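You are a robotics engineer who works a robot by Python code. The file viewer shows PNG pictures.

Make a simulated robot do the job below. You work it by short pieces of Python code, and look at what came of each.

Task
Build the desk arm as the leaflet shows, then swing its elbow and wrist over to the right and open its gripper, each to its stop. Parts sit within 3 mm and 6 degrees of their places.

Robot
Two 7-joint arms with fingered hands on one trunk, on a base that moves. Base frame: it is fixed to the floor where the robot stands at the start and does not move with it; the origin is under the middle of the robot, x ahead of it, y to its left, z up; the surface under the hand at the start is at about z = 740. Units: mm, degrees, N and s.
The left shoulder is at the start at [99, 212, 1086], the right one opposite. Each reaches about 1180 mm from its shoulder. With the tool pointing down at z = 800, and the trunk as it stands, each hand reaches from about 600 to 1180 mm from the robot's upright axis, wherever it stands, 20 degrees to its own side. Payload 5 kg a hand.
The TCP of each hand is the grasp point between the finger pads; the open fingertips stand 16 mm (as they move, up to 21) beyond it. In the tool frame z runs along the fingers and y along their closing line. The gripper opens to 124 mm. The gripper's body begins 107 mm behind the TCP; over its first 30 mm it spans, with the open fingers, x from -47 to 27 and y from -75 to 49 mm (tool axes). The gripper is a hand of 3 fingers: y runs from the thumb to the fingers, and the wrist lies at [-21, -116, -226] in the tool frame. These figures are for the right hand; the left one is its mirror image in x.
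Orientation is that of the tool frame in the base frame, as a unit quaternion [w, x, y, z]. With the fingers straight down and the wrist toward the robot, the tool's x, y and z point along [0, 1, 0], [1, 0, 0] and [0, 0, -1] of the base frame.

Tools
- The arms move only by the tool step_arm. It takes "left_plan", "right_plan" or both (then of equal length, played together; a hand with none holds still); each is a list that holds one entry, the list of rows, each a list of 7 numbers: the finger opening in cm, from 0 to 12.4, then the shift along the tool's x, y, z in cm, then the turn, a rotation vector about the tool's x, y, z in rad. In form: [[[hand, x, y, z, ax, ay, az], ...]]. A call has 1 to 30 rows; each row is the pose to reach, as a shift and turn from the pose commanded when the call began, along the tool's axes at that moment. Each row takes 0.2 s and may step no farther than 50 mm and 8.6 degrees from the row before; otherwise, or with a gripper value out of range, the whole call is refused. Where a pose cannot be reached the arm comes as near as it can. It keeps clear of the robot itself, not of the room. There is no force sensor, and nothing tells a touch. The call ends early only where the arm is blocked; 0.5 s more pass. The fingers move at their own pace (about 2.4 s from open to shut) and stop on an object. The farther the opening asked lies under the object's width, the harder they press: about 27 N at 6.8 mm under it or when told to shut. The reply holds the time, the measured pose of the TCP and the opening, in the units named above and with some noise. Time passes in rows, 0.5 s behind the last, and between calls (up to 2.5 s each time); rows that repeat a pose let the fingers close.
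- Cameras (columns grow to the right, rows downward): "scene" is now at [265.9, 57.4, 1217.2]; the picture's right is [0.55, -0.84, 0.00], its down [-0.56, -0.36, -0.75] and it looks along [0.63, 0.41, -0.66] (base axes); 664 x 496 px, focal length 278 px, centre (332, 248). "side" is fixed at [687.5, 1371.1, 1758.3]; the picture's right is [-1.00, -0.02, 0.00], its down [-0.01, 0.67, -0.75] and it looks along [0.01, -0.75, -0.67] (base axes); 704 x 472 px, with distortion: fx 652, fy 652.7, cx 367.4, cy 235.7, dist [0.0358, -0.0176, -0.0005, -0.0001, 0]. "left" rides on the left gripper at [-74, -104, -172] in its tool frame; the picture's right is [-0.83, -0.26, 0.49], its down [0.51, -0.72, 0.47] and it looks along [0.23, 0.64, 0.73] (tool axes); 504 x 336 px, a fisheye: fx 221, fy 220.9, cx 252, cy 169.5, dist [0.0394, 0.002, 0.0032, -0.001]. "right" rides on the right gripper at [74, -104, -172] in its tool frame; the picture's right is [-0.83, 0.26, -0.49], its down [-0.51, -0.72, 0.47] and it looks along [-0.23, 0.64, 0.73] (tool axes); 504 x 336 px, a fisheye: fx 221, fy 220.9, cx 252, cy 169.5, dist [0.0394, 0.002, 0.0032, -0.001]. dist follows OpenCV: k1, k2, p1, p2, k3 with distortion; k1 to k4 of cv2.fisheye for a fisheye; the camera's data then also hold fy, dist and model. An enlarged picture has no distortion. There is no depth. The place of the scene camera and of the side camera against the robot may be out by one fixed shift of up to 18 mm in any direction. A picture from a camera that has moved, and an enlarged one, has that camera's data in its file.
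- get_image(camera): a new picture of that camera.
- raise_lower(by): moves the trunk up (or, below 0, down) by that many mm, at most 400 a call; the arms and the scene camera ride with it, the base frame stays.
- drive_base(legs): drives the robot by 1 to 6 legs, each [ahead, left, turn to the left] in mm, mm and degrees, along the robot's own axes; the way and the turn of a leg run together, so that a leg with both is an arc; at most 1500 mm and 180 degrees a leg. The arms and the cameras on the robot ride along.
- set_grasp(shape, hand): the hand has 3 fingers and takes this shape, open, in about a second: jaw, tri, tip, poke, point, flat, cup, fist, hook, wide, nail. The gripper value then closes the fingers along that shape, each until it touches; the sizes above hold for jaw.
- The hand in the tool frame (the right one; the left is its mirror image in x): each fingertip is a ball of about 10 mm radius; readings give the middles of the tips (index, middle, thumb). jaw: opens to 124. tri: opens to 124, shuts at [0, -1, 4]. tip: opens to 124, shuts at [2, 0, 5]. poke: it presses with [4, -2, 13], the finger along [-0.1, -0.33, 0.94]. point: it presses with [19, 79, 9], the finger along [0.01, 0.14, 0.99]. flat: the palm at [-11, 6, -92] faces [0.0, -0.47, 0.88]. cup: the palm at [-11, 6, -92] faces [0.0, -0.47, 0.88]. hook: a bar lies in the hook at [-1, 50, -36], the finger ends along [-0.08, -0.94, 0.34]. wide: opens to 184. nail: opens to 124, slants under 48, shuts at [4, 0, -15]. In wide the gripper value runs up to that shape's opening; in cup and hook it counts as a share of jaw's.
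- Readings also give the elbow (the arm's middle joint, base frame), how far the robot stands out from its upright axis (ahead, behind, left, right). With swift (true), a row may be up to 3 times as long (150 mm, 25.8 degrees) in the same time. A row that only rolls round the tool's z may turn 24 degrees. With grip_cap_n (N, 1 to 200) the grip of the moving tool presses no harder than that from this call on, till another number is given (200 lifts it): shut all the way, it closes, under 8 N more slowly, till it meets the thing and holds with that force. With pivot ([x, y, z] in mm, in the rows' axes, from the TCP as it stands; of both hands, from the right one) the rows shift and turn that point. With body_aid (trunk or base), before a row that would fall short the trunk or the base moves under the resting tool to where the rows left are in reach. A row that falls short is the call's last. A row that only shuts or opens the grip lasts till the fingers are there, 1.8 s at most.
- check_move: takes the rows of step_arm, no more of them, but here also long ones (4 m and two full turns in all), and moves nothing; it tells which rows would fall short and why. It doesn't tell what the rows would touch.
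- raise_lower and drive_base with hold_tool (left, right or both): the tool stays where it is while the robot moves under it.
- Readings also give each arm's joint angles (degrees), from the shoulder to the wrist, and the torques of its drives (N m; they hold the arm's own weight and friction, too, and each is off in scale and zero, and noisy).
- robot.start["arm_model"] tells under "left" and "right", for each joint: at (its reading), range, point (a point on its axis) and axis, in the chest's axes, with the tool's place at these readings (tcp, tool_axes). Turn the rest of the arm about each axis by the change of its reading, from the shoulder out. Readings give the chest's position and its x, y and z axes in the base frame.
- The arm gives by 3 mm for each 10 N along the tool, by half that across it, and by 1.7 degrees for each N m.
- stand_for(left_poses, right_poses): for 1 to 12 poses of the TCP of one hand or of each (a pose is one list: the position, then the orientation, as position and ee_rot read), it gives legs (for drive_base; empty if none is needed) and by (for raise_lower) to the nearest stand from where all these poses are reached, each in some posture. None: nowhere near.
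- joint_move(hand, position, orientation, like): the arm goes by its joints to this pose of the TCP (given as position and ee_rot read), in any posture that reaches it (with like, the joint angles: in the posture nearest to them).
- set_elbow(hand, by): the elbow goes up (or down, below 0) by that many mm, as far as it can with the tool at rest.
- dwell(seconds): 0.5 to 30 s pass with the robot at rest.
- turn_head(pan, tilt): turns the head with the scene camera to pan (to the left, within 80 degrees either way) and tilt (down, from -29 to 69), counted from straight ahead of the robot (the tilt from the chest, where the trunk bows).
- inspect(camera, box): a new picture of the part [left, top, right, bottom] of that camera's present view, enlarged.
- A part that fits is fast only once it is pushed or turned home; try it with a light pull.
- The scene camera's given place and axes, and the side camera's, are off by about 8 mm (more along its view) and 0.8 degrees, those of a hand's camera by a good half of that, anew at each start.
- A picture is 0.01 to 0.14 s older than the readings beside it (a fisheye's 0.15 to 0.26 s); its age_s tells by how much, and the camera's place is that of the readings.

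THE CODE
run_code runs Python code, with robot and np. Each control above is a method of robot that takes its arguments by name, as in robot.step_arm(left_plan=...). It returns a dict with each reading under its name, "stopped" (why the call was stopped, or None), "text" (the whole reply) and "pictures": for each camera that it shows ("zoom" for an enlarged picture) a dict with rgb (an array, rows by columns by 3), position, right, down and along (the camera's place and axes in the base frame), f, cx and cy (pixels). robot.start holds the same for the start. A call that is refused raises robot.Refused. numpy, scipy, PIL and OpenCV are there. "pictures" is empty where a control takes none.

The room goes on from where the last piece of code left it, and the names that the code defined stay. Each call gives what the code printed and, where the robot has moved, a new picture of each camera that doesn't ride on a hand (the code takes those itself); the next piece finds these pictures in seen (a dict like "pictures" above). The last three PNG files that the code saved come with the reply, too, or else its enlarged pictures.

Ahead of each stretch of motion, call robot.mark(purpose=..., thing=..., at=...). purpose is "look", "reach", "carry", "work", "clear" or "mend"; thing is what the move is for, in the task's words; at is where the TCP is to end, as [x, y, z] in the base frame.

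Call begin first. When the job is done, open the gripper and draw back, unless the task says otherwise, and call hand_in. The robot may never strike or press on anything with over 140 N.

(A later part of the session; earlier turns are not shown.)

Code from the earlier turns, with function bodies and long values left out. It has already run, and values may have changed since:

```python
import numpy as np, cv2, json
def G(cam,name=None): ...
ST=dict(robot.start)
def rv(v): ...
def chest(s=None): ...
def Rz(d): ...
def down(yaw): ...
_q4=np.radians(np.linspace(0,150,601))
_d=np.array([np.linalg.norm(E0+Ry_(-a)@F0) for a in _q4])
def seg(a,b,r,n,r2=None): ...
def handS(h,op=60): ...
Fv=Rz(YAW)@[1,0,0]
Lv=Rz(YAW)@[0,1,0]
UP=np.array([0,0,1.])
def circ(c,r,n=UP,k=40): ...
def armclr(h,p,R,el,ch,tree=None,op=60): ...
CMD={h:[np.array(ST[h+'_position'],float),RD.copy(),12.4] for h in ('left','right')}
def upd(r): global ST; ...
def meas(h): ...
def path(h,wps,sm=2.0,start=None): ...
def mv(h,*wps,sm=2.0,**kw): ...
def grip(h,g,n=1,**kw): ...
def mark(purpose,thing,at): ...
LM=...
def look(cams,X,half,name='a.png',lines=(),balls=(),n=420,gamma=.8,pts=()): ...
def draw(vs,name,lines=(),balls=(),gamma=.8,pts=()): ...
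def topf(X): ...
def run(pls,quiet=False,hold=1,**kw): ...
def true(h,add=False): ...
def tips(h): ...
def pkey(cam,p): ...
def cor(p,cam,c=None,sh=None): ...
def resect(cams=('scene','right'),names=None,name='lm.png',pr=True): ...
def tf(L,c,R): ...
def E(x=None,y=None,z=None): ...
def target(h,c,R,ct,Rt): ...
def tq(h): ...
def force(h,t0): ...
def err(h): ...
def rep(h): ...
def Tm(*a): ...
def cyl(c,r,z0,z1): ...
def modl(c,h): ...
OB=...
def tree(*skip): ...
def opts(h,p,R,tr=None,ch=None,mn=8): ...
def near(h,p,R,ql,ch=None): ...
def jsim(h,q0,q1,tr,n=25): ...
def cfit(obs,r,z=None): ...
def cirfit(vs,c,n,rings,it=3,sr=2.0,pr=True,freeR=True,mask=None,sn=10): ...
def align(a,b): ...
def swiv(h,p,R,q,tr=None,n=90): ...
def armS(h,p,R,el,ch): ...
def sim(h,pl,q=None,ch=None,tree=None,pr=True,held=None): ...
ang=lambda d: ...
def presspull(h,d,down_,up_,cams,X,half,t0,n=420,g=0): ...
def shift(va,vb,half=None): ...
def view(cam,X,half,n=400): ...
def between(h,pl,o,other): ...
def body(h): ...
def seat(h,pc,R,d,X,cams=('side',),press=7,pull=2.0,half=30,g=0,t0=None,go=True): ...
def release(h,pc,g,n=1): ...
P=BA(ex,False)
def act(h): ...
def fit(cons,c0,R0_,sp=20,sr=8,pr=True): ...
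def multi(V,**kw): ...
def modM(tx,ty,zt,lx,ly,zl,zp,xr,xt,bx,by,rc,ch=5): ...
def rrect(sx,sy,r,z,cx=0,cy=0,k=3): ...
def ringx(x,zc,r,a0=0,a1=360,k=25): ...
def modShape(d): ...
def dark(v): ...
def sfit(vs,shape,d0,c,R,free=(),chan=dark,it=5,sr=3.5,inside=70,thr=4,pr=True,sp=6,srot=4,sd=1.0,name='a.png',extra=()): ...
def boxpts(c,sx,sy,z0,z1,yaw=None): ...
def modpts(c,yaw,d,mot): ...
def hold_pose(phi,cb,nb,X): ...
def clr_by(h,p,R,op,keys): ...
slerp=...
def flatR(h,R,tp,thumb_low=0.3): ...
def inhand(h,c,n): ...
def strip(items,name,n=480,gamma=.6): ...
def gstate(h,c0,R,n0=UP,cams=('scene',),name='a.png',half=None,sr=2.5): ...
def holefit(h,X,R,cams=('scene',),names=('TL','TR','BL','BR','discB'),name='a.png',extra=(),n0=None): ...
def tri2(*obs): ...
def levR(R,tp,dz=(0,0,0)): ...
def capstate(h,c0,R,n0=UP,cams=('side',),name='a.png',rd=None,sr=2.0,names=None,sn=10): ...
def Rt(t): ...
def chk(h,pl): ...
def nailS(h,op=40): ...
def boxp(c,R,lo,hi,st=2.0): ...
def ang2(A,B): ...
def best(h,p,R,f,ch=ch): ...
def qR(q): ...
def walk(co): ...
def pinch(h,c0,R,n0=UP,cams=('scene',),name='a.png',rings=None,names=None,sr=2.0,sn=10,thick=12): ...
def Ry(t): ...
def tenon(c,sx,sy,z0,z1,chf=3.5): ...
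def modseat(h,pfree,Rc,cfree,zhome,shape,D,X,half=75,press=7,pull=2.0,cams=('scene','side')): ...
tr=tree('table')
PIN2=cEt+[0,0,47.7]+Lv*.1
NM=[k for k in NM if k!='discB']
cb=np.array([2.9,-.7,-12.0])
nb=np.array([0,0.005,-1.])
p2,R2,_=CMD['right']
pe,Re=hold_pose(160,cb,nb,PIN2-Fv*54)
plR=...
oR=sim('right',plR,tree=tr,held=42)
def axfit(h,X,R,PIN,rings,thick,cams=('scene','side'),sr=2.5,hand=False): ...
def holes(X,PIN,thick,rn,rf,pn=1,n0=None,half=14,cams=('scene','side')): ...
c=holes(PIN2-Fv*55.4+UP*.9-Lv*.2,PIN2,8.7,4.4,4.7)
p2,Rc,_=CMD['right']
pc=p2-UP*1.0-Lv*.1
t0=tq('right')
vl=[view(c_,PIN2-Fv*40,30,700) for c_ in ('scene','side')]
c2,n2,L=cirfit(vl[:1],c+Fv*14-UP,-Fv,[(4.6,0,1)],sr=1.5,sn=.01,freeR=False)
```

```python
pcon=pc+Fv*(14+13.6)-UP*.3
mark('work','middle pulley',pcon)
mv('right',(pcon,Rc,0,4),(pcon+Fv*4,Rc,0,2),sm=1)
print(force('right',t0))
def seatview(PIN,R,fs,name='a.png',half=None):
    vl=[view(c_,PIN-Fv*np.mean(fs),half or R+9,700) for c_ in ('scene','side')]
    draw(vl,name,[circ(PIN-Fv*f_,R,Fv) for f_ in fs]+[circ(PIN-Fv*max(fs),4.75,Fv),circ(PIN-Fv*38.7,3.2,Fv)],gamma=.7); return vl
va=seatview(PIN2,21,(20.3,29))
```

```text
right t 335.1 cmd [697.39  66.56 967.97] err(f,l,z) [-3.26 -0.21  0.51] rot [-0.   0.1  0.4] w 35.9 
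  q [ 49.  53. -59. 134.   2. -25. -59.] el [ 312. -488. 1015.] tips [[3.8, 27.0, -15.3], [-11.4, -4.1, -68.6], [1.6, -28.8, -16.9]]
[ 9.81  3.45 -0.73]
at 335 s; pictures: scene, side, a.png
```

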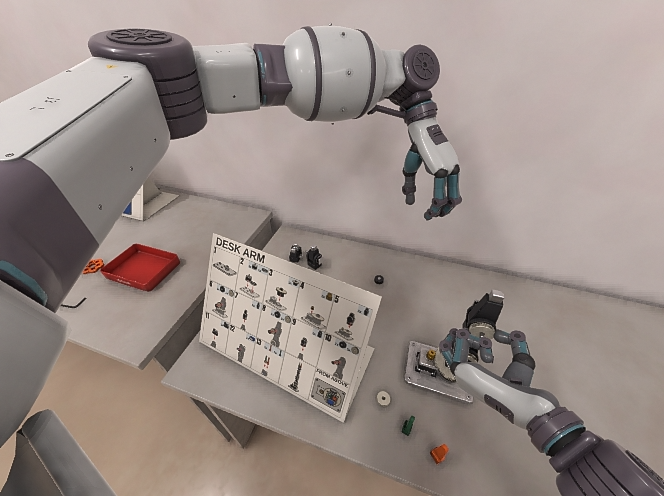

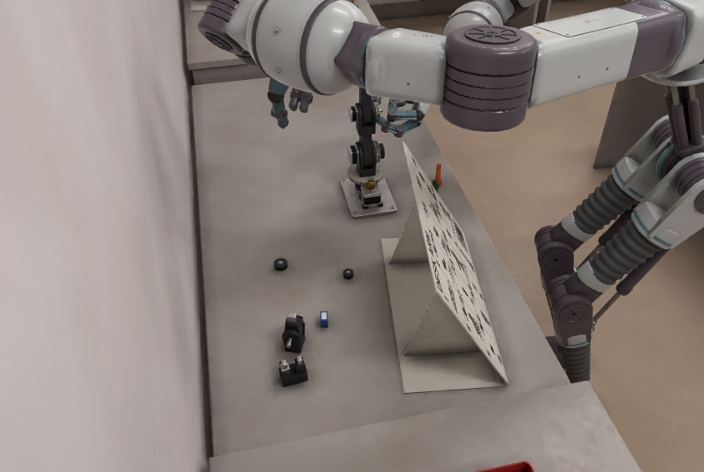

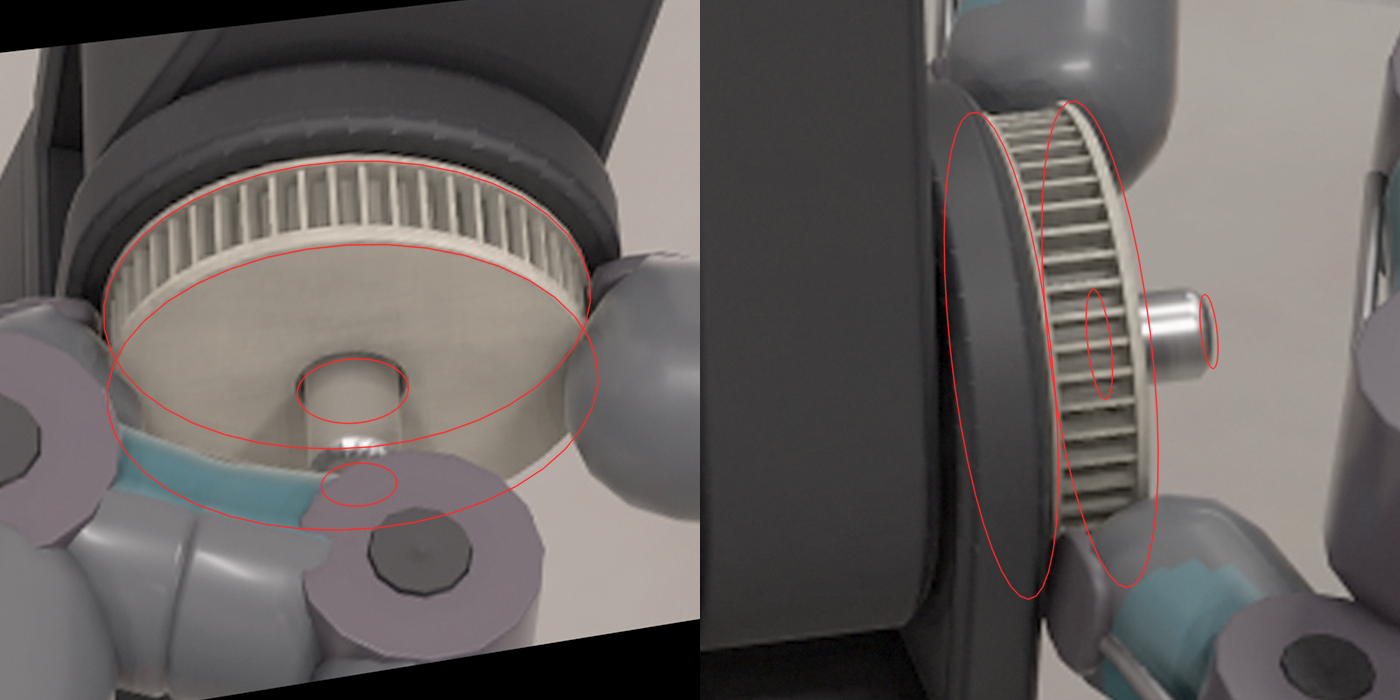

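```python
mv('right',(pcon-Fv*2.3,Rc,0,3.2),sm=1)
print(force('right',t0))
vb=seatview(PIN2,21,(20.3,29)); print([shift(a_,b_,30) for a_,b_ in zip(va,vb)])
```

```text
right t 336.0 cmd [691.27  65.04 967.97] err(f,l,z) [ 0.43 -0.14  0.16] rot [-0.2  0.2  0.3] w 35.5 
  q [ 48.  54. -59. 134.   2. -25. -58.] el [ 306. -488. 1016.] tips [[3.8, 27.0, -15.3], [-11.4, -4.1, -68.6], [1.6, -28.8, -16.9]]
[ 3.55  3.14 -2.83]
[(array([0.09, 0.86]), 0.93), (array([0.6, 0. ]), 1.0)]
at 336 s; pictures: scene, side, a.png
```

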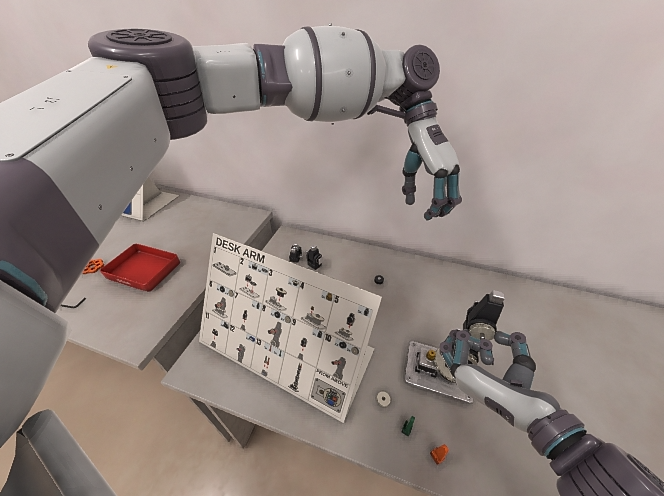

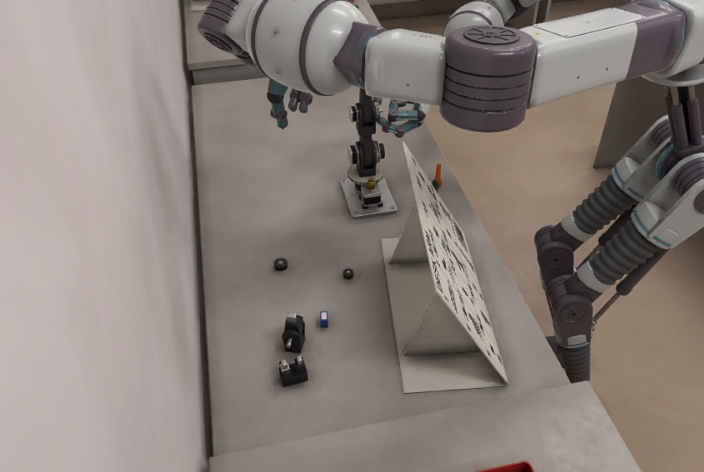

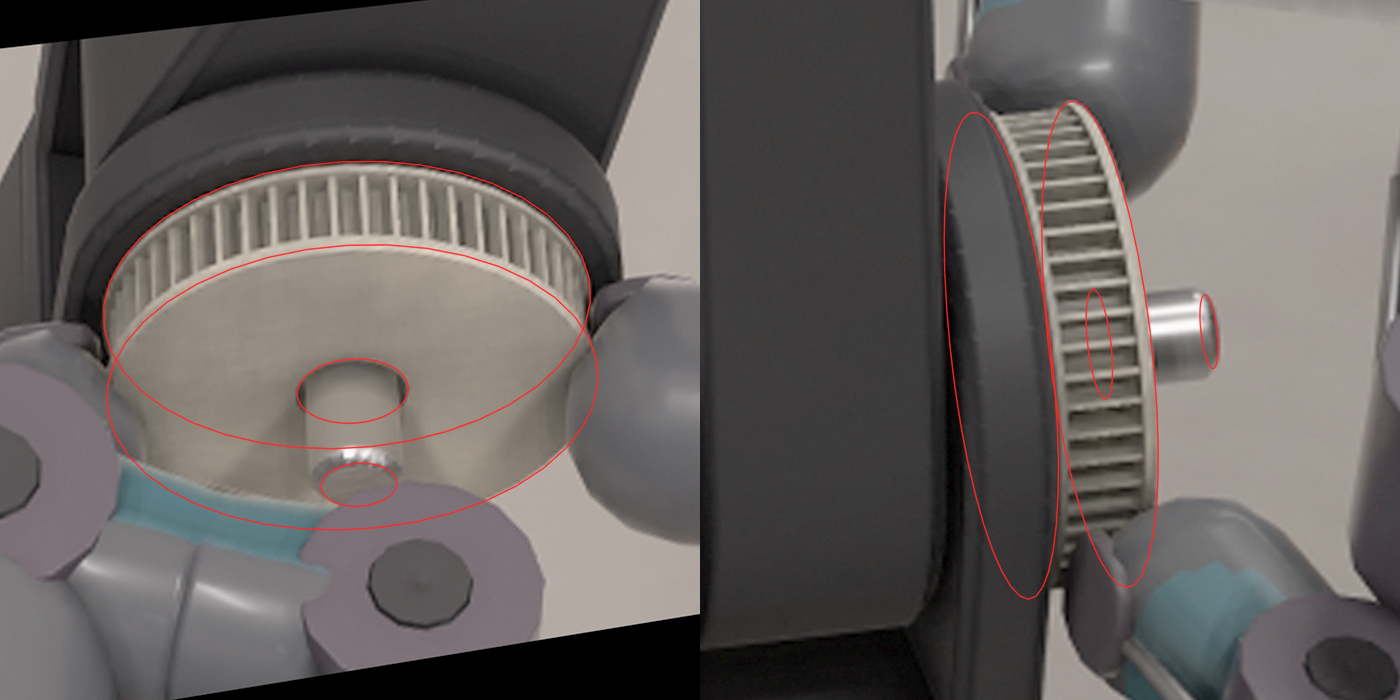

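```python
OB['disc2']=np.vstack([circ(PIN2-Fv*f_,r_,Fv,30) for f_,r_ in ((21,21),(29,21),(29,10),(38,4))]); tr=tree('table')
CAMP={'scene':G('scene')['position'],'side':G('side')['position']}
def vis(h,p,R,el,X,skip=20):
    S=np.vstack([armS(h,p,R,el,chest()),np.c_[handS(h,40)[-16:,:3]@R.T+p,handS(h,40)[-16:,3]]]); o={}
    for k,C in CAMP.items():
        d=(X-C)/np.linalg.norm(X-C); t=np.clip((S[:,:3]-C)@d,0,np.linalg.norm(X-C)); o[k]=int((np.linalg.norm(C+t[:,None]*d-S[:,:3],axis=1)-S[:,3]).min())
    return o
c2=P['cap2'].copy(); cbL=np.array([-3.3,-0.6,-16.6]); nbL=np.array([0,.035,-1.])
for yaw in (-80,-110):
  Rp=down(yaw); ppk=c2-Rp@cbL
  pl0=path('left',[(ppk+[0,0,60],Rp,4,45),(ppk,Rp,4,30)]); o0=sim('left',pl0,tree=tr)
  for phi in (-20,0,20,45,70):
    pe,Re=hold_pose(phi,cbL,nbL,PIN2-Fv*58)
    pl=path('left',[(ppk+[-10,-10,150],Rp,0,40),(np.array([740,210,1060.]),slerp(Rp,Re,.5),0,40),(pe-Fv*15+Lv*50+UP*25,Re,0,35),(pe,Re,0,15)],start=[ppk,Rp,0])
    o=sim('left',pl,q=o0[-1][0],tree=tr,held=30,pr=False)
    print(yaw,phi,int(ang2(Rp,Re)),o[-1][0].round().astype(int).tolist(),'err %.1f m %d hand %d arm %d'%(max(x[2] for x in o),min(x[3] for x in o),min(x[4] for x in o[:-5]),min(x[5] for x in o)),vis('left',pe,Re,o[-1][1],PIN2-Fv*50))
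```

```text
left 11 rows; end q [  97.   41. -104.   64.  131.  -48.  -80.] elbow [ 524.  587. 1167.] maxerr 0.2 margin 31 hand 82 arm 51 dq 5
-80 -20 92 [77, 36, -106, 129, -61, -80, 26] err 0.3 m 0 hand 12 arm 47 {'scene': 40, 'side': 45}
-80 0 90 [89, 34, -115, 133, -43, -84, 11] err 0.2 m 0 hand 9 arm 47 {'scene': 32, 'side': 42}
-80 20 90 [102, 27, -122, 136, -22, -89, 2] err 0.2 m 0 hand 8 arm 55 {'scene': 21, 'side': 22}
-80 45 96 [115, 17, -127, 135, 5, -93, -6] err 0.2 m 0 hand 5 arm 55 {'scene': 7, 'side': 26}
-80 70 106 [125, 6, -129, 131, 31, -92, -16] err 0.2 m 4 hand 6 arm 55 {'scene': -55, 'side': 45}
left 11 rows; end q [  96.   32. -102.   49.  132.  -71. -108.] elbow [ 561.  524. 1151.] maxerr 0.2 margin 31 hand 32 arm 34 dq 5
-110 -20 101 [63, 38, -92, 129, -64, -69, 21] err 0.3 m 1 hand 12 arm 34 {'scene': 40, 'side': 45}
-110 0 94 [78, 37, -103, 133, -45, -76, 4] err 0.2 m 0 hand 9 arm 34 {'scene': 32, 'side': 42}
-110 20 89 [92, 32, -112, 136, -25, -85, -8] err 0.3 m 0 hand 9 arm 34 {'scene': 21, 'side': 41}
-110 45 89 [109, 21, -121, 135, 3, -93, -14] err 0.2 m 0 hand 5 arm 34 {'scene': 7, 'side': -8}
-110 70 93 [121, 9, -126, 131, 29, -94, -21] err 0.2 m 4 hand 7 arm 34 {'scene': -47, 'side': 45}
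at 336 s; pictures: none, as the robot has not moved
```

```python
print([(int(np.degrees(_q4[i])),int(_d[i])) for i in range(480,601,20)])
Rp=down(-80); ppk=c2-Rp@cbL; o0=sim('left',path('left',[(ppk+[0,0,60],Rp,4,45),(ppk,Rp,4,30)]),tree=tr)
pe,Re=hold_pose(-20,cbL,nbL,PIN2-Fv*58)
pl=path('left',[(ppk+[-10,-10,130],Rp,0,35),(np.array([740,200,1010.]),slerp(Rp,Re,.4),0,38),(pe-Fv*22+Lv*55+UP*8,slerp(Rp,Re,.9),0,32),(pe-Fv*8,Re,0,20),(pe,Re,0,10)],start=[ppk,Rp,0],sm=2.5)
o=sim('left',pl,q=o0[-1][0],tree=tr,held=30)
for x in o[::2]: print(x[0].round().astype(int).tolist(),int(x[3]),int(x[4]),int(x[5]))
```

```text
[(119, 523), (125, 489), (130, 455), (135, 419), (140, 383), (145, 347), (150, 309)]
left 11 rows; end q [  97.   41. -104.   64.  131.  -48.  -80.] elbow [ 524.  587. 1167.] maxerr 0.2 margin 31 hand 82 arm 51 dq 5
left 23 rows; end q [  77.   36. -106.  129.  -61.  -80.   26.] elbow [ 479.  555. 1035.] maxerr 0.3 margin 2 hand -3 arm 48 dq 22
[97, 41, -104, 65, 131, -48, -80] 32 85 54
[102, 44, -106, 71, 130, -48, -75] 34 90 76
[108, 48, -107, 79, 127, -47, -68] 37 109 106
[115, 53, -112, 97, 114, -34, -54] 34 92 116
[126, 56, -122, 114, 82, -22, -22] 25 53 131
[118, 61, -111, 128, 42, -31, 9] 16 61 127
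[105, 60, -103, 138, 11, -45, 25] 6 32 122
[92, 56, -102, 142, -18, -60, 30] 1 18 115
[82, 48, -105, 141, -43, -72, 28] 2 12 100
[77, 41, -107, 136, -57, -78, 26] 8 6 69
[76, 37, -107, 130, -61, -80, 26] 13 3 50
[77, 36, -106, 129, -61, -80, 26] 15 -2 47
at 336 s; pictures: none, as the robot has not moved
```

```python
handJ=handS
def handS(h,op=60):
    if ST[h+'_shape']=='nail' or FORCE.get(h)=='nail': return NS(h,op)
    return handJ(h,op)
def NS(h,op):
    g=op/2+9.5
    def kn(x,y,z,w=5.5): return [[x+a,y+b,z+c_,6.5] for a in (-w+1,w-1) for b,c_ in ((4,0),(-4,0),(0,4),(0,-4))]
    H=np.vstack([seg([3,g,-14],[3,g+20,-22],11.5,3,9.5),kn(3,g+20,-22),seg([3,g+20,-22],[5,g+30,-52],10,4,10),kn(5,g+30,-52),seg([5,g+30,-52],[10,42,-95],11,5,13),
       seg([3,-g,-14],[3,-g-26,-18],11.5,3,10.5),kn(3,-g-26,-18,7),seg([3,-g-26,-18],[0,-g-28,-55],12,4,14),
       seg([-13,-4,-62],[-14,4,-42],9.5,3,9.5),kn(-14,4,-41),seg([-14,4,-41],[-14,40,-39],10,4,10),kn(-14,40,-39),seg([-14,40,-39],[-20,42,-95],11,5,13)])
    if h=='left': H[:,0]*=-1
    return np.vstack([H,handJ(h,op)[-16:]])
FORCE={}
p2,Rc,_=CMD['right']; pw=np.array([700,-170,950.]); Rw=down(70)
plR=[(p2+Fv*1,Rc,4.7),(p2+Fv*1,Rc,4.7)]+path('right',[(p2-Fv*22,Rc,4.7,12),(p2-Fv*24-Lv*70-UP*8,slerp(Rc,Rw,.1),4.7,28),(pw,Rw,4.7,32)],start=[p2+Fv*1,Rc,4.7])
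o=sim('right',plR,tree=tr); print([int(x[4]) for x in o],[int(x[3]) for x in o]); chk('right',plR)
assert min(x[3] for x in o)>1 and min(x[4] for x in o[6:])>5
mark('clear','middle pulley',pw)
run({'right':plR},hold=0,quiet=True)
FORCE['left']='nail'
def optpath(h,mk,x0,sg,q,start,n=60,skip=(2,4),held=30,seed=0,mm=8):
    rs=np.random.RandomState(seed); bx=np.array(x0,float); bs=None
    for i in range(n):
        x=bx+(rs.randn(len(bx))*sg*(.4 if i%2 else 1) if i else 0); pl=path(h,mk(x),start=start,sm=2.5); o=sim(h,pl,q=q,tree=tr,held=held,pr=False)
        oo=o[skip[0]:len(o)-skip[1]]; m=min(a[3] for a in o); ch_=min(a[4] for a in oo); ca=min(a[5] for a in o); e=max(a[2] for a in o)
        s=min(m/mm,1.2)+min(ch_/20,1.2)+min(ca/40,1.2)+2*min(m/mm,ch_/20,ca/40,1)-e*.3-len(pl)*.02-max(a[6] for a in o)*.01
        if bs is None or s>bs: bs,bx,bp,bi=s,x,pl,(m,ch_,ca,e,len(pl),o[-1][0].round())
    print(bx.round(2),bi); return bp,bx
def mk(x): return [(ppk+[-8,-8,90],Rp,0,30),(x[:3],slerp(Rp,Re,x[3]),0,38),(pe+Fv*x[4]+Lv*x[5]+UP*x[6],slerp(Rp,Re,min(x[7],1)),0,30),(pe,Re,0,12)]
plC,xC=optpath('left',mk,[740,180,940,.4,-16,40,-10,.92],np.array([15,15,20,.1,5,12,12,.06]),o0[-1][0],[ppk,Rp,0])
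```

```text
right 21 rows; end q [ 71.  67. -53. 115.  94. -61. -33.] elbow [ 328. -554. 1158.] maxerr 0.3 margin 7 hand -0 arm 181 dq 8
[0, 0, 0, 4, 11, 6, 13, 19, 24, 29, 36, 45, 56, 64, 72, 83, 94, 108, 123, 134, 138] [10, 10, 9, 8, 7, 7, 7, 7, 6, 6, 7, 7, 9, 10, 13, 15, 18, 22, 25, 28, 29]
every row is in reach
right fingertips at the last pose, as now bent (base frame): [[707.0, -144.0, 965.0], [711.0, -178.0, 1019.0], [690.0, -197.0, 967.0]]
[ 714.11  204.65  986.26    0.25  -21.44   51.47 -105.35    0.79] (np.float64(5.948783206970916), np.float64(15.838527519577575), np.float64(49.32579776974451), np.float64(0.2744408359589873), 30, array([  75.,   36., -105.,  129.,  -62.,  -79.,   26.]))
at 341 s; pictures: scene, side
```

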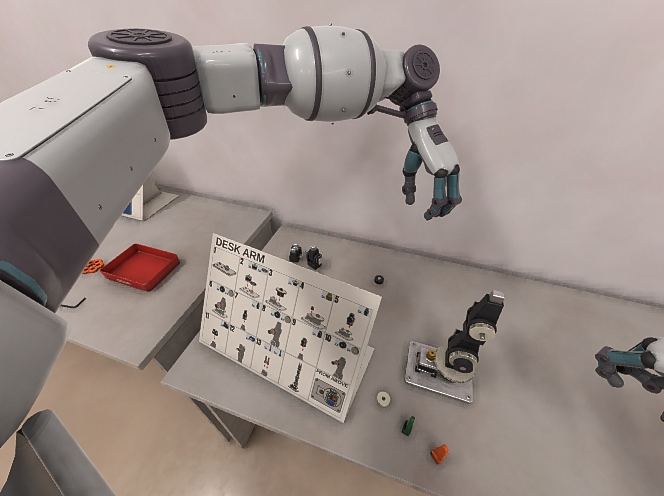

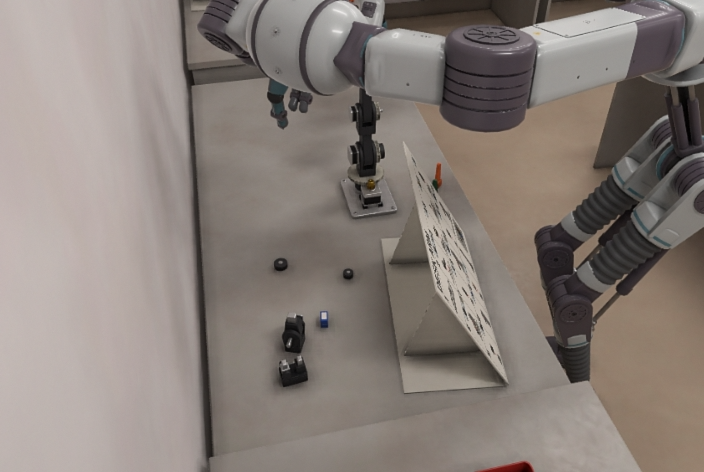

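```python
mark('reach','middle cap',c2)
before={h:((true(h)[0]+meas(h)[0])/2,true(h)[1]) for h in ('left','right')}
r=robot.raise_lower(by=85,hold_tool='both'); upd(r); print(r['stopped'],ST['chest position'],ST['chest axes'],ST['trunk travel left (down, up)'])
for h in ('left','right'): rep(h)
resect(('scene','side'),names=NM)
vl=seatview(PIN2,21,(20.3,29))
```

```text
None [85.7, 89.5, 1377.7] [[0.9912, -0.0001, -0.1324], [0.0001, 1.0, 0.0], [0.1324, 0.0, 0.9912]] [-561.0, 3.0]
left t 343.4 cmd [ 850.  260. 1080.] err(f,l,z) [-1.07 -0.34 -3.05] rot [0.1 0.  0. ] w 44.0 
  q [ 100.   34. -105.   64.  136.  -78.  -93.] el [ 521.  540. 1388.] tips [[-9.0, 30.7, 4.3], [16.3, 31.0, 5.6], [-0.4, -31.6, 2.8]]
right t 343.4 cmd [ 700. -170.  950.] err(f,l,z) [ 0.33 -0.17 -2.24] rot [ 0.1  0.1 -0. ] w 47.4 
  q [ 58.  61. -63. 102.  94. -55. -41.] el [ 314. -525. 1225.] tips [[2.4, 32.5, -13.6], [-13.0, -3.8, -57.5], [3.0, -35.6, -17.2]]
scene dev [-0.12 -0.01 -0.29  0.01 -0.01  0.01] {'TL': 0.2, 'BL': 0.2, 'BR': 0.3, 'disc3': 0.3, 'cap2': 0.3}
side dev [ 0.04 -0.02  0.01  0.01  0.    0.  ] {'TL': 0.2, 'TR': 0.0, 'BL': 0.2, 'cap2': 0.1, 'cap3': 0.2}
at 343 s; pictures: scene, side, lm.png, a.png
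```

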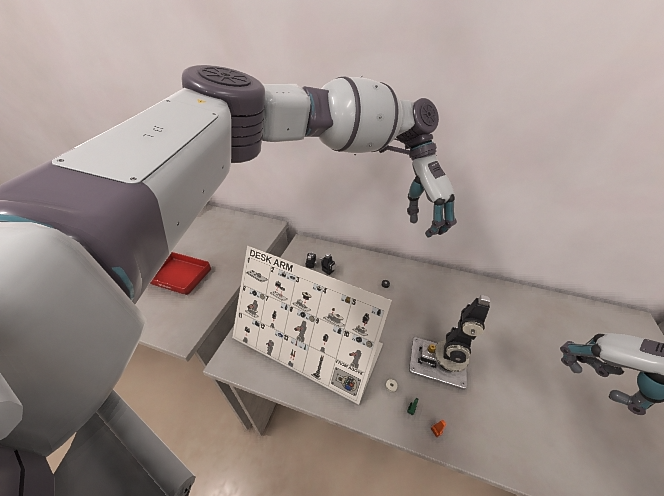

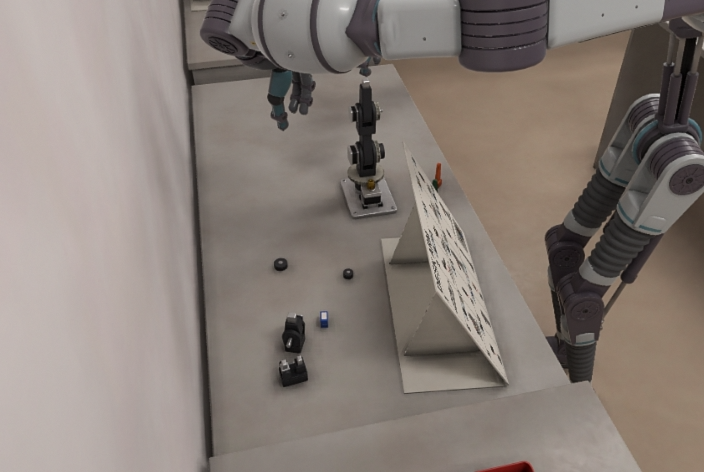

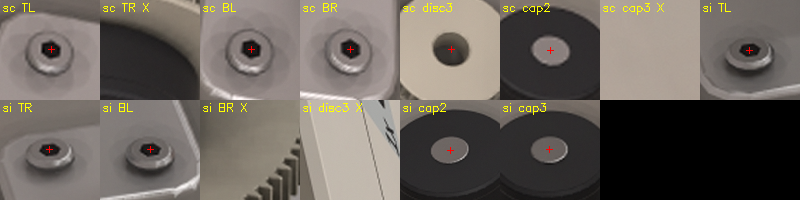

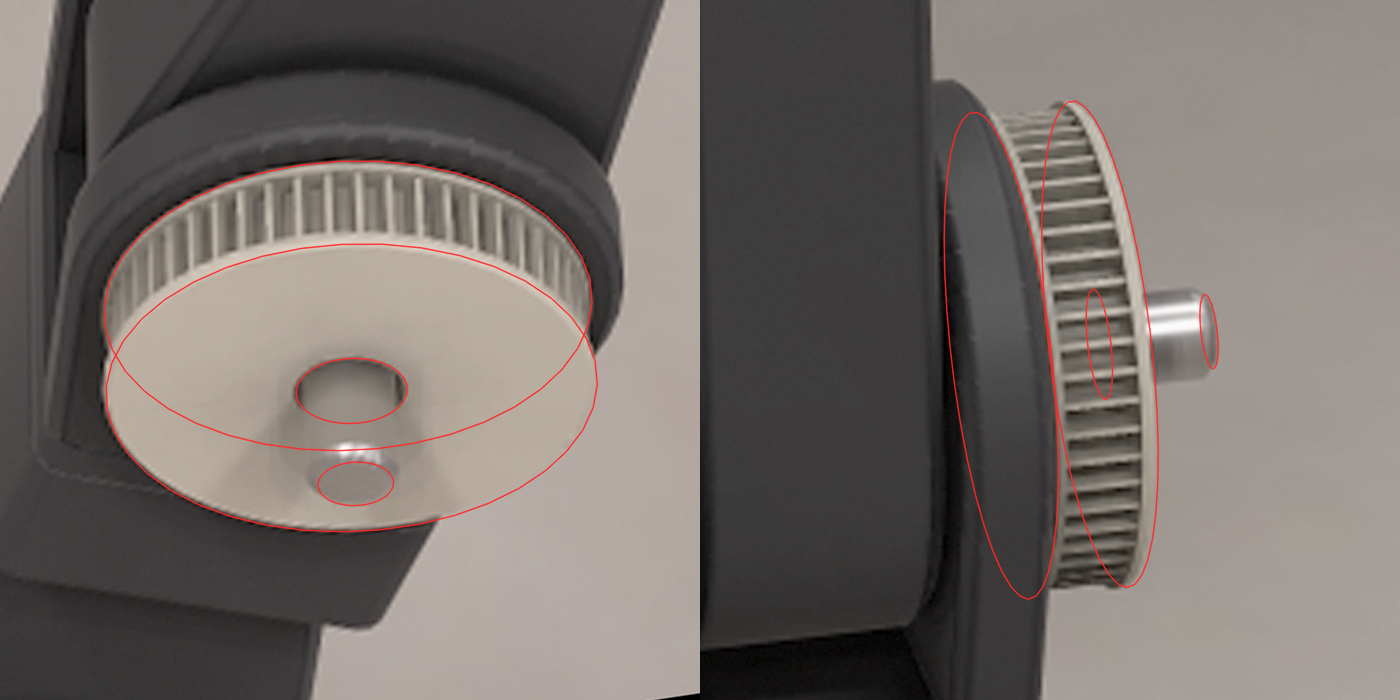

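```python
CMD['left'][0]=CMD['left'][0]+[-.6,-.3,-2.8]; CMD['right'][0]=CMD['right'][0]+[0,0,-2.5]
CAMP={'scene':G('scene')['position'],'side':G('side')['position']}
for yaw in (-50,-80):
  Rp=down(yaw); ppk=c2-Rp@cbL
  o0=sim('left',path('left',[(ppk+[0,0,60],Rp,4,45),(ppk,Rp,4,30)]),tree=tr)
  for phi in (-30,-15,0,20):
    pe,Re=hold_pose(phi,cbL,nbL,PIN2-Fv*58)
    pl=path('left',[(ppk+[-8,-8,90],Rp,0,30),(np.array([735,200,980.]),slerp(Rp,Re,.4),0,38),(pe-Fv*22+Lv*55,slerp(Rp,Re,.92),0,30),(pe-Fv*6,Re,0,16),(pe,Re,0,10)],start=[ppk,Rp,0],sm=2.5)
    o=sim('left',pl,q=o0[-1][0],tree=tr,held=30,pr=False)
    print(yaw,phi,int(ang2(Rp,Re)),o[-1][0].round().astype(int).tolist(),'err %.1f m %d hand %d arm %d dq %d'%(max(x[2] for x in o),min(x[3] for x in o),min(x[4] for x in o[:-3]),min(x[5] for x in o),max(x[6] for x in o)),vis('left',pe,Re,o[-1][1],PIN2-Fv*50))
```

```text
left 13 rows; end q [  77.   34. -111.   55.  135.  -26.  -61.] elbow [ 489.  544. 1220.] maxerr 0.2 margin 28 hand 85 arm 26 dq 6
-50 -30 91 [74, 25, -128, 111, 118, 96, -125] err 0.2 m -5 hand 5 arm 30 dq 36 {'scene': 42, 'side': 46}
-50 -15 91 [65, 32, -114, 116, -60, -79, 35] err 0.2 m 2 hand 8 arm 30 dq 77 {'scene': 38, 'side': 45}
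-50 0 93 [75, 30, -121, 119, -46, -80, 24] err 0.3 m 5 hand 6 arm 30 dq 51 {'scene': 32, 'side': 42}
-50 20 98 [85, 24, -128, 122, -26, -82, 11] err 0.2 m 5 hand 3 arm 30 dq 65 {'scene': 22, 'side': 41}
left 11 rows; end q [  73.   25. -103.   32.  141.  -56.  -97.] elbow [ 511.  472. 1183.] maxerr 0.3 margin 23 hand 82 arm 47 dq 6
-80 -30 95 [72, 26, -126, 111, 117, 94, -126] err 0.3 m 2 hand 14 arm 49 dq 44 {'scene': 42, 'side': 46}
-80 -15 91 [53, 35, -99, 116, -65, -68, 29] err 0.3 m 14 hand 12 arm 49 dq 64 {'scene': 38, 'side': 45}
-80 0 90 [59, 35, -104, 119, -51, -69, 14] err 0.3 m 14 hand 11 arm 49 dq 42 {'scene': 32, 'side': 42}
-80 20 90 [78, 29, -120, 122, -29, -79, 4] err 0.2 m 3 hand 9 arm 49 dq 39 {'scene': 22, 'side': 41}
at 343 s; pictures: none, as the robot has not moved
```

```python
def optpath(h,mk,x0,sg,q,start,n=80,skip=(2,4),held=30,seed=0,mm=12,hc=20,ac=40,dqm=14):
    rs=np.random.RandomState(seed); bx=np.array(x0,float); bs=None
    for i in range(n):
        x=bx+(rs.randn(len(bx))*sg*(.4 if i%2 else 1) if i else 0); pl=path(h,mk(x),start=start,sm=2.5); o=sim(h,pl,q=q,tree=tr,held=held,pr=False)
        oo=o[skip[0]:len(o)-skip[1]]; m=min(a[3] for a in o); ch_=min(a[4] for a in oo); ca=min(a[5] for a in o); e=max(a[2] for a in o); dq=max(a[6] for a in o)
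        k=[m/mm,ch_/hc,ca/ac,dqm/dq]; s=sum(min(a,1) for a in k)+2*min(min(k),1)-e*.3-len(pl)*.04
        if bs is None or s>bs: bs,bx,bp,bi=s,x,pl,'m %.0f hand %.0f arm %.0f err %.1f dq %.0f rows %d '%(m,ch_,ca,e,dq,len(pl))+str(o[-1][0].round())
    print(bx.round(2),bi); return bp,bx
for yaw,x0 in ((-75,[750,210,990,.35,0,0,.5,-22,55,0,.9]),(35,[750,210,1000,.45,0,0,0,-22,55,0,.9])):
    Rp=down(yaw); ppk=c2-Rp@cbL; o0=sim('left',path('left',[(ppk+[0,0,120],Rp,4,45),(ppk,Rp,4,30)]),tree=tr)
    pe,Re=hold_pose(-5,cbL,nbL,PIN2-Fv*58)
    def mk(x): return [(ppk+[-8,-8,70],Rp,0,28),(x[:3],rv(x[4:7])@slerp(Rp,Re,x[3]),0,38),(pe+Fv*x[7]+Lv*x[8]+UP*x[9],slerp(Rp,Re,min(x[10],1)),0,30),(pe-Fv*5,Re,0,18),(pe,Re,0,10)]
    plC,xC=optpath('left',mk,x0,np.array([15,15,20,.1,.1,.1,.1,4,10,8,.05]),o0[-1][0],[ppk,Rp,0],skip=(2,5),hc=15)
```

```text
left 12 rows; end q [  74.   27. -103.   37.  141.  -50.  -91.] elbow [ 505.  491. 1189.] maxerr 0.2 margin 23 hand 84 arm 42 dq 5
[ 762.87  240.68 1000.28    0.4     0.45   -0.07    0.07  -16.2    72.2
    4.01    0.81] m 9 hand 19 arm 45 err 0.2 dq 30 rows 23 [  75.   29. -123.  118.  -49.  -82.   30.]
left 26 rows; end q [  83.   29. -121.   71.   42.  -54.  111.] elbow [ 520.  507. 1248.] maxerr 0.3 margin 3 hand 86 arm 13 dq 26
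[ 736.07  211.91 1060.5     0.29   -0.09   -0.22   -0.8   -15.03   64.06
   -3.69    0.84] m 13 hand 18 arm 17 err 0.2 dq 9 rows 27 [  83.   24. -133.  118.  -45.  -89.   36.]
at 343 s; pictures: none, as the robot has not moved
```

```python
xC2=np.array([762.87,240.68,1000.28,.4,.45,-.07,.07,-18,68,4,.83])
r=robot.set_grasp(shape='nail',hand='left'); upd(r); CMD['left'][2]=12.4; FORCE={}
Rp=down(-75)@rv(np.radians([-2,0,0])); mid=np.array([-3.4,-.6,-16.1]); ppk=c2-Rp@mid; ppk[2]=740+11.0-(Rp@mid)[2]
pl=path('left',[(ppk+[-5,-15,130],Rp,4.0,40),(ppk+[0,0,40],Rp,4.0,25),(ppk+[0,0,16],Rp,4.0,12)],sm=2); o=sim('left',pl,tree=tr); chk('left',pl)
run({'left':pl})
resect(('scene','side','left'),names=NM)
pa,Ra=act('left'); tp=np.array(ST['left_fingertips'])@Ra.T+pa; print(pa-CMD['left'][0],(tp-c2)@Rz(-75), armclr('left',pa,Ra,np.array(ST['left_elbow']),chest(),tr))
vs=look(['scene','side','left'],c2+[0,0,6],42,n=640,balls=tp,lines=[circ(c2,14.4),circ(c2-[0,0,12.5],15)],gamma=.6)
```

```text
left 14 rows; end q [  74.   29. -102.   39.  142.  -50.  -92.] elbow [ 501.  502. 1195.] maxerr 0.2 margin 22 hand 84 arm 46 dq 5
every row is in reach
left fingertips at the last pose, as now bent (base frame): [[911.0, 272.0, 752.0], [904.0, 349.0, 809.0], [875.0, 408.0, 749.0]]
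left t 347.8 cmd [893.38 337.99 750.93] err(f,l,z) [0.11 0.59 2.47] rot [-0.2 -0.1  0.1] w 40.3 
  q [ 73.  30. -98.  40. 138. -51. -91.] el [ 495.  507. 1192.] tips [[-4.3, 29.9, -14.9], [12.8, -3.8, -57.0], [-2.6, -31.3, -16.2]]
scene dev [-0.1  -0.04 -0.15  0.01 -0.    0.02] {'TL': 0.1, 'BL': 0.2, 'BR': 0.3, 'disc3': 0.4, 'cap2': 0.1}
side dev [ 0.01 -0.01  0.    0.01  0.01 -0.  ] {'cap3': 0.0}
left dev [ 0.08 -1.44  0.3   0.12  0.03 -0.07] {'TL': 0.2, 'TR': 0.8, 'BL': 1.0, 'disc3': 0.8, 'cap2': 0.6, 'cap3': 0.3}
[-0.54 -0.65  2.89] [[ 30.94  -1.56  17.36]
 [ -4.4   15.51  58.1 ]
 [-30.26   0.08  16.25]] (np.float64(95.56733603283058), np.float64(42.83742302373406))
at 348 s; pictures: scene, side, lm.png, a.png
```

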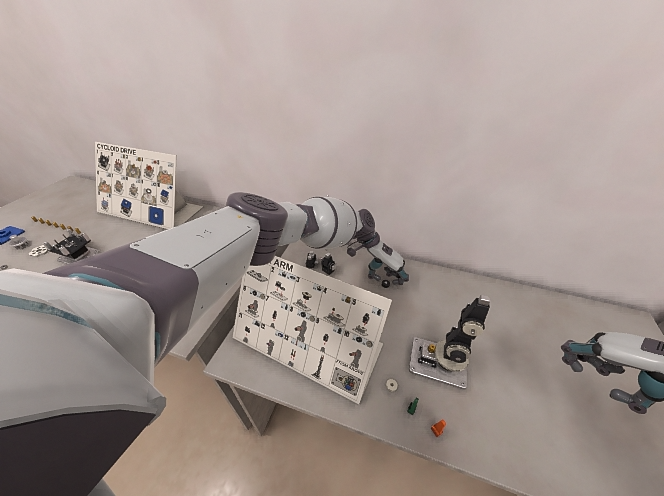

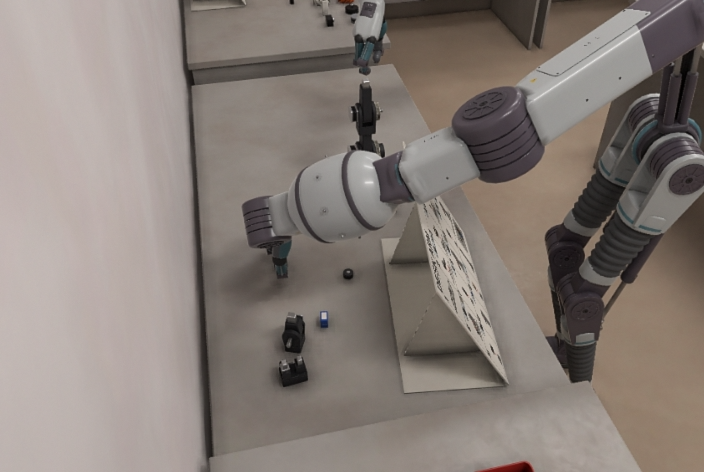

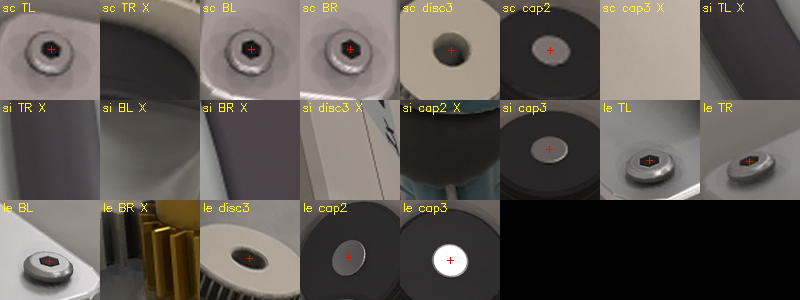

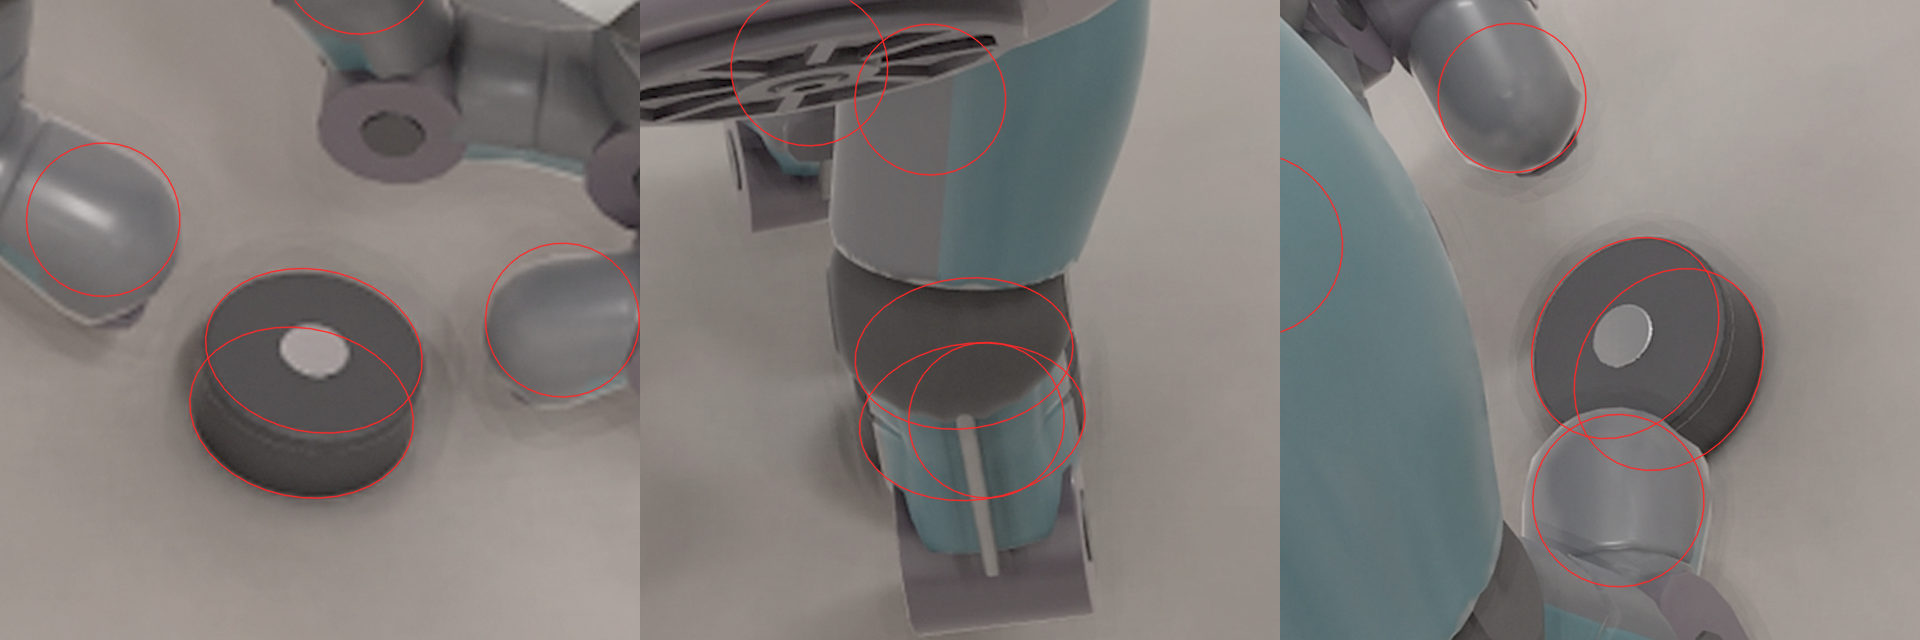

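```python
CMD['left'][0]=CMD['left'][0]+[0,0,2.7]; CMD['right'][0]=CMD['right'][0]+[0,0,2.5]
ppk=CMD['left'][0]+Rz(-75)@np.array([-.3,.7,0])+[0,0,-17.8]
mv('left',(ppk+[0,0,5],Rp,4.0,7),(ppk,Rp,4.0,4),sm=1,hold=0,quiet=True)
grip('left',0,n=4,hold=0,grip_cap_n=5)
assert 18<ST['left_gripper_width']<31
LM.pop('cap2'); NM=[k for k in NM if k!='cap2']
mark('carry','middle cap',PIN2-Fv*30)
mv('left',(ppk+[0,0,4],None,0,4),(ppk+[0,0,18],None,0,8),sm=1)
c,n,cb,nb=pinch('left',c2+[0,0,17],15,rings=[(4.4,0,-1),(14.3,-.6,1)],names=NM,sr=2.5,thick=12.8)
```

```text
left t 351.0 cmd [893.98 338.46 735.83] err(f,l,z) [ 0.72  1.08 -0.15] rot [-0.2 -0.2  0.1] w 24.3 
  q [ 71.  27. -96.  36. 138. -52. -93.] el [ 499.  492. 1176.] tips [[-5.3, 21.0, -13.9], [13.3, -4.2, -67.5], [-2.6, -24.2, -16.9]]
left t 352.5 cmd [893.98 338.46 753.83] err(f,l,z) [-0.07  0.94  0.26] rot [-0.1 -0.1  0.1] w 24.0 
  q [ 72.  29. -97.  40. 137. -52. -90.] el [ 493.  505. 1189.] tips [[-5.3, 21.0, -13.9], [13.0, -3.5, -69.4], [-2.6, -24.2, -16.9]]
circle [889.09 339.12 770.19] plate [241.32 197.65 770.19] normal(f,l,z) [0.038, -0.02, 0.999] r [ 4.5 14.7] inliers 115 / 144 sd [0.09 0.05 0.11 0.56 0.56]
hand err [-0.24 -0.57 -1.24] tips (radial,height) [(22.9, -2.5), (15.7, 52.2), (22.4, -2.0)] in hand [ -4.12  -1.73 -17.68] [0.04, 0.058, -0.998]
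at 352 s; pictures: scene, side, lm.png, a.png
```

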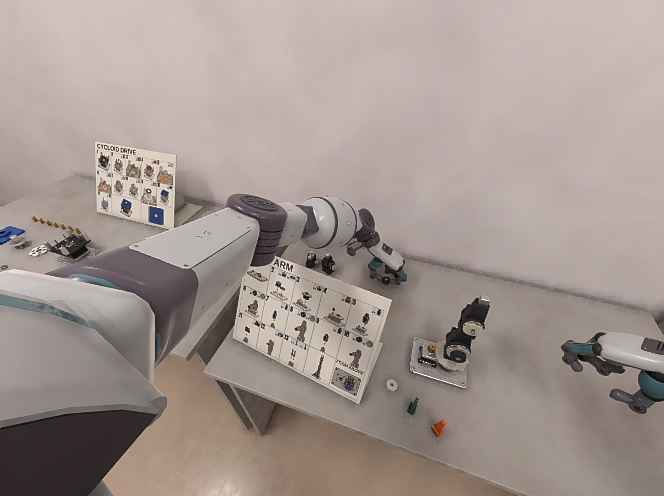

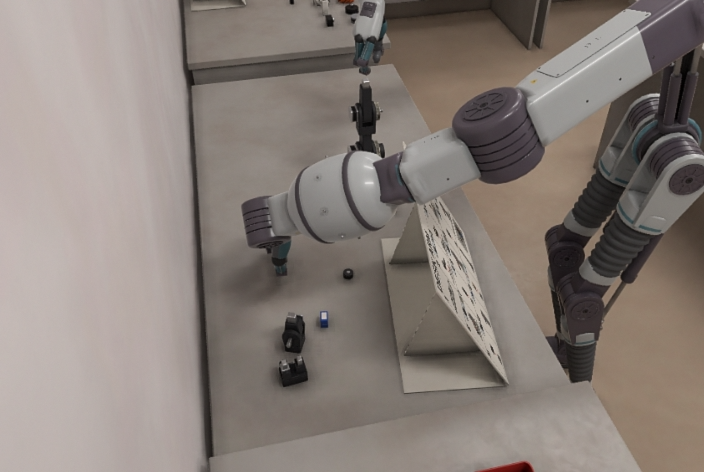

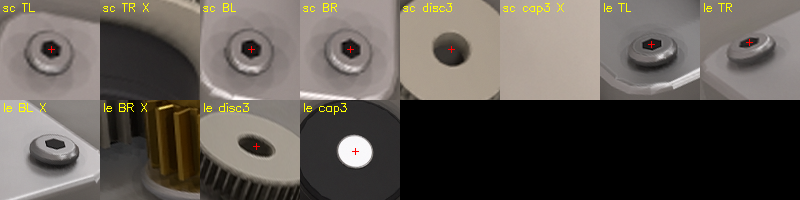

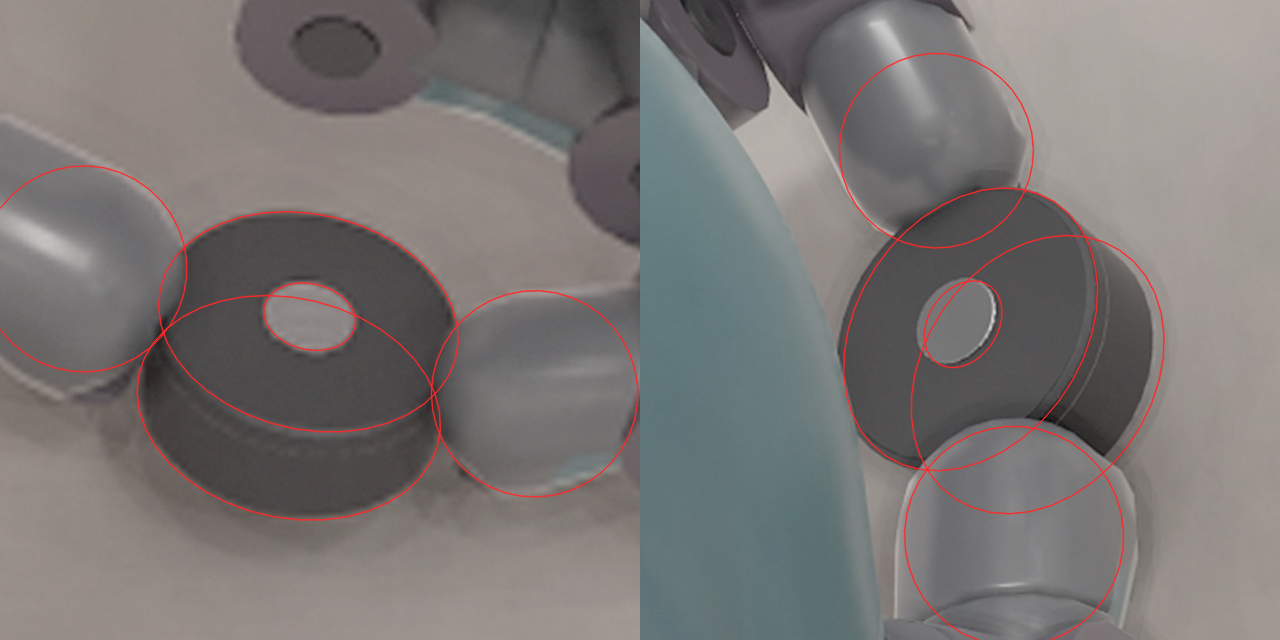

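```python
cbL=np.array([-4.0,-1.6,-16.8]); nbL=np.array([0.01,.04,-1.]); nbL/=np.linalg.norm(nbL)
p_,R_,_=CMD['left']; pe,Re=hold_pose(-5,cbL,nbL,PIN2-Fv*58.5)
def mk(x): return [(p_+[-8,-8,55],R_,0,26),(x[:3],rv(x[4:7])@slerp(R_,Re,x[3]),0,34,6.5),(pe+Fv*x[7]+Lv*x[8]+UP*x[9],slerp(R_,Re,min(x[10],1)),0,26,6),(pe-Fv*5,Re,0,18),(pe,Re,0,10)]
pl,x=optpath('left',mk,xC2,np.array([15,15,20,.1,.1,.1,.1,4,10,8,.05]),None,None,skip=(2,5),hc=18,n=50,dqm=20)
o=sim('left',pl,tree=tr,held=30); print([int(a[4]) for a in o]); print([int(a[5]) for a in o]); print([int(a[0][5]) for a in o]); chk('left',pl); print(between('left',pl,o,body('right')))
```

```text
[771.37 233.76 987.29   0.22   0.32  -0.17  -0.1  -11.82  76.81  19.8
   0.81] m 13 hand 21 arm 45 err 0.2 dq 19 rows 24 [  64.   33. -111.  118.  -54.  -74.   23.]
left 24 rows; end q [  64.   33. -111.  118.  -54.  -74.   23.] elbow [ 447.  537. 1138.] maxerr 0.2 margin 13 hand 13 arm 45 dq 19
[95, 97, 105, 125, 106, 81, 63, 55, 60, 71, 57, 43, 35, 26, 22, 21, 30, 34, 29, 18, 14, 14, 15, 13]
[45, 52, 65, 79, 93, 112, 132, 139, 141, 145, 143, 133, 128, 130, 138, 151, 151, 148, 140, 129, 118, 109, 103, 102]
[-51, -50, -47, -43, -36, -30, -24, -19, -22, -29, -34, -39, -44, -49, -54, -58, -63, -66, -69, -71, -72, -73, -73, -73]
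every row is in reach
left fingertips at the last pose, as now bent (base frame): [[658.0, 32.0, 967.0], [599.0, 47.0, 982.0], [646.0, 76.0, 966.0]]
111.83667504149034
at 352 s; pictures: scene, side
```

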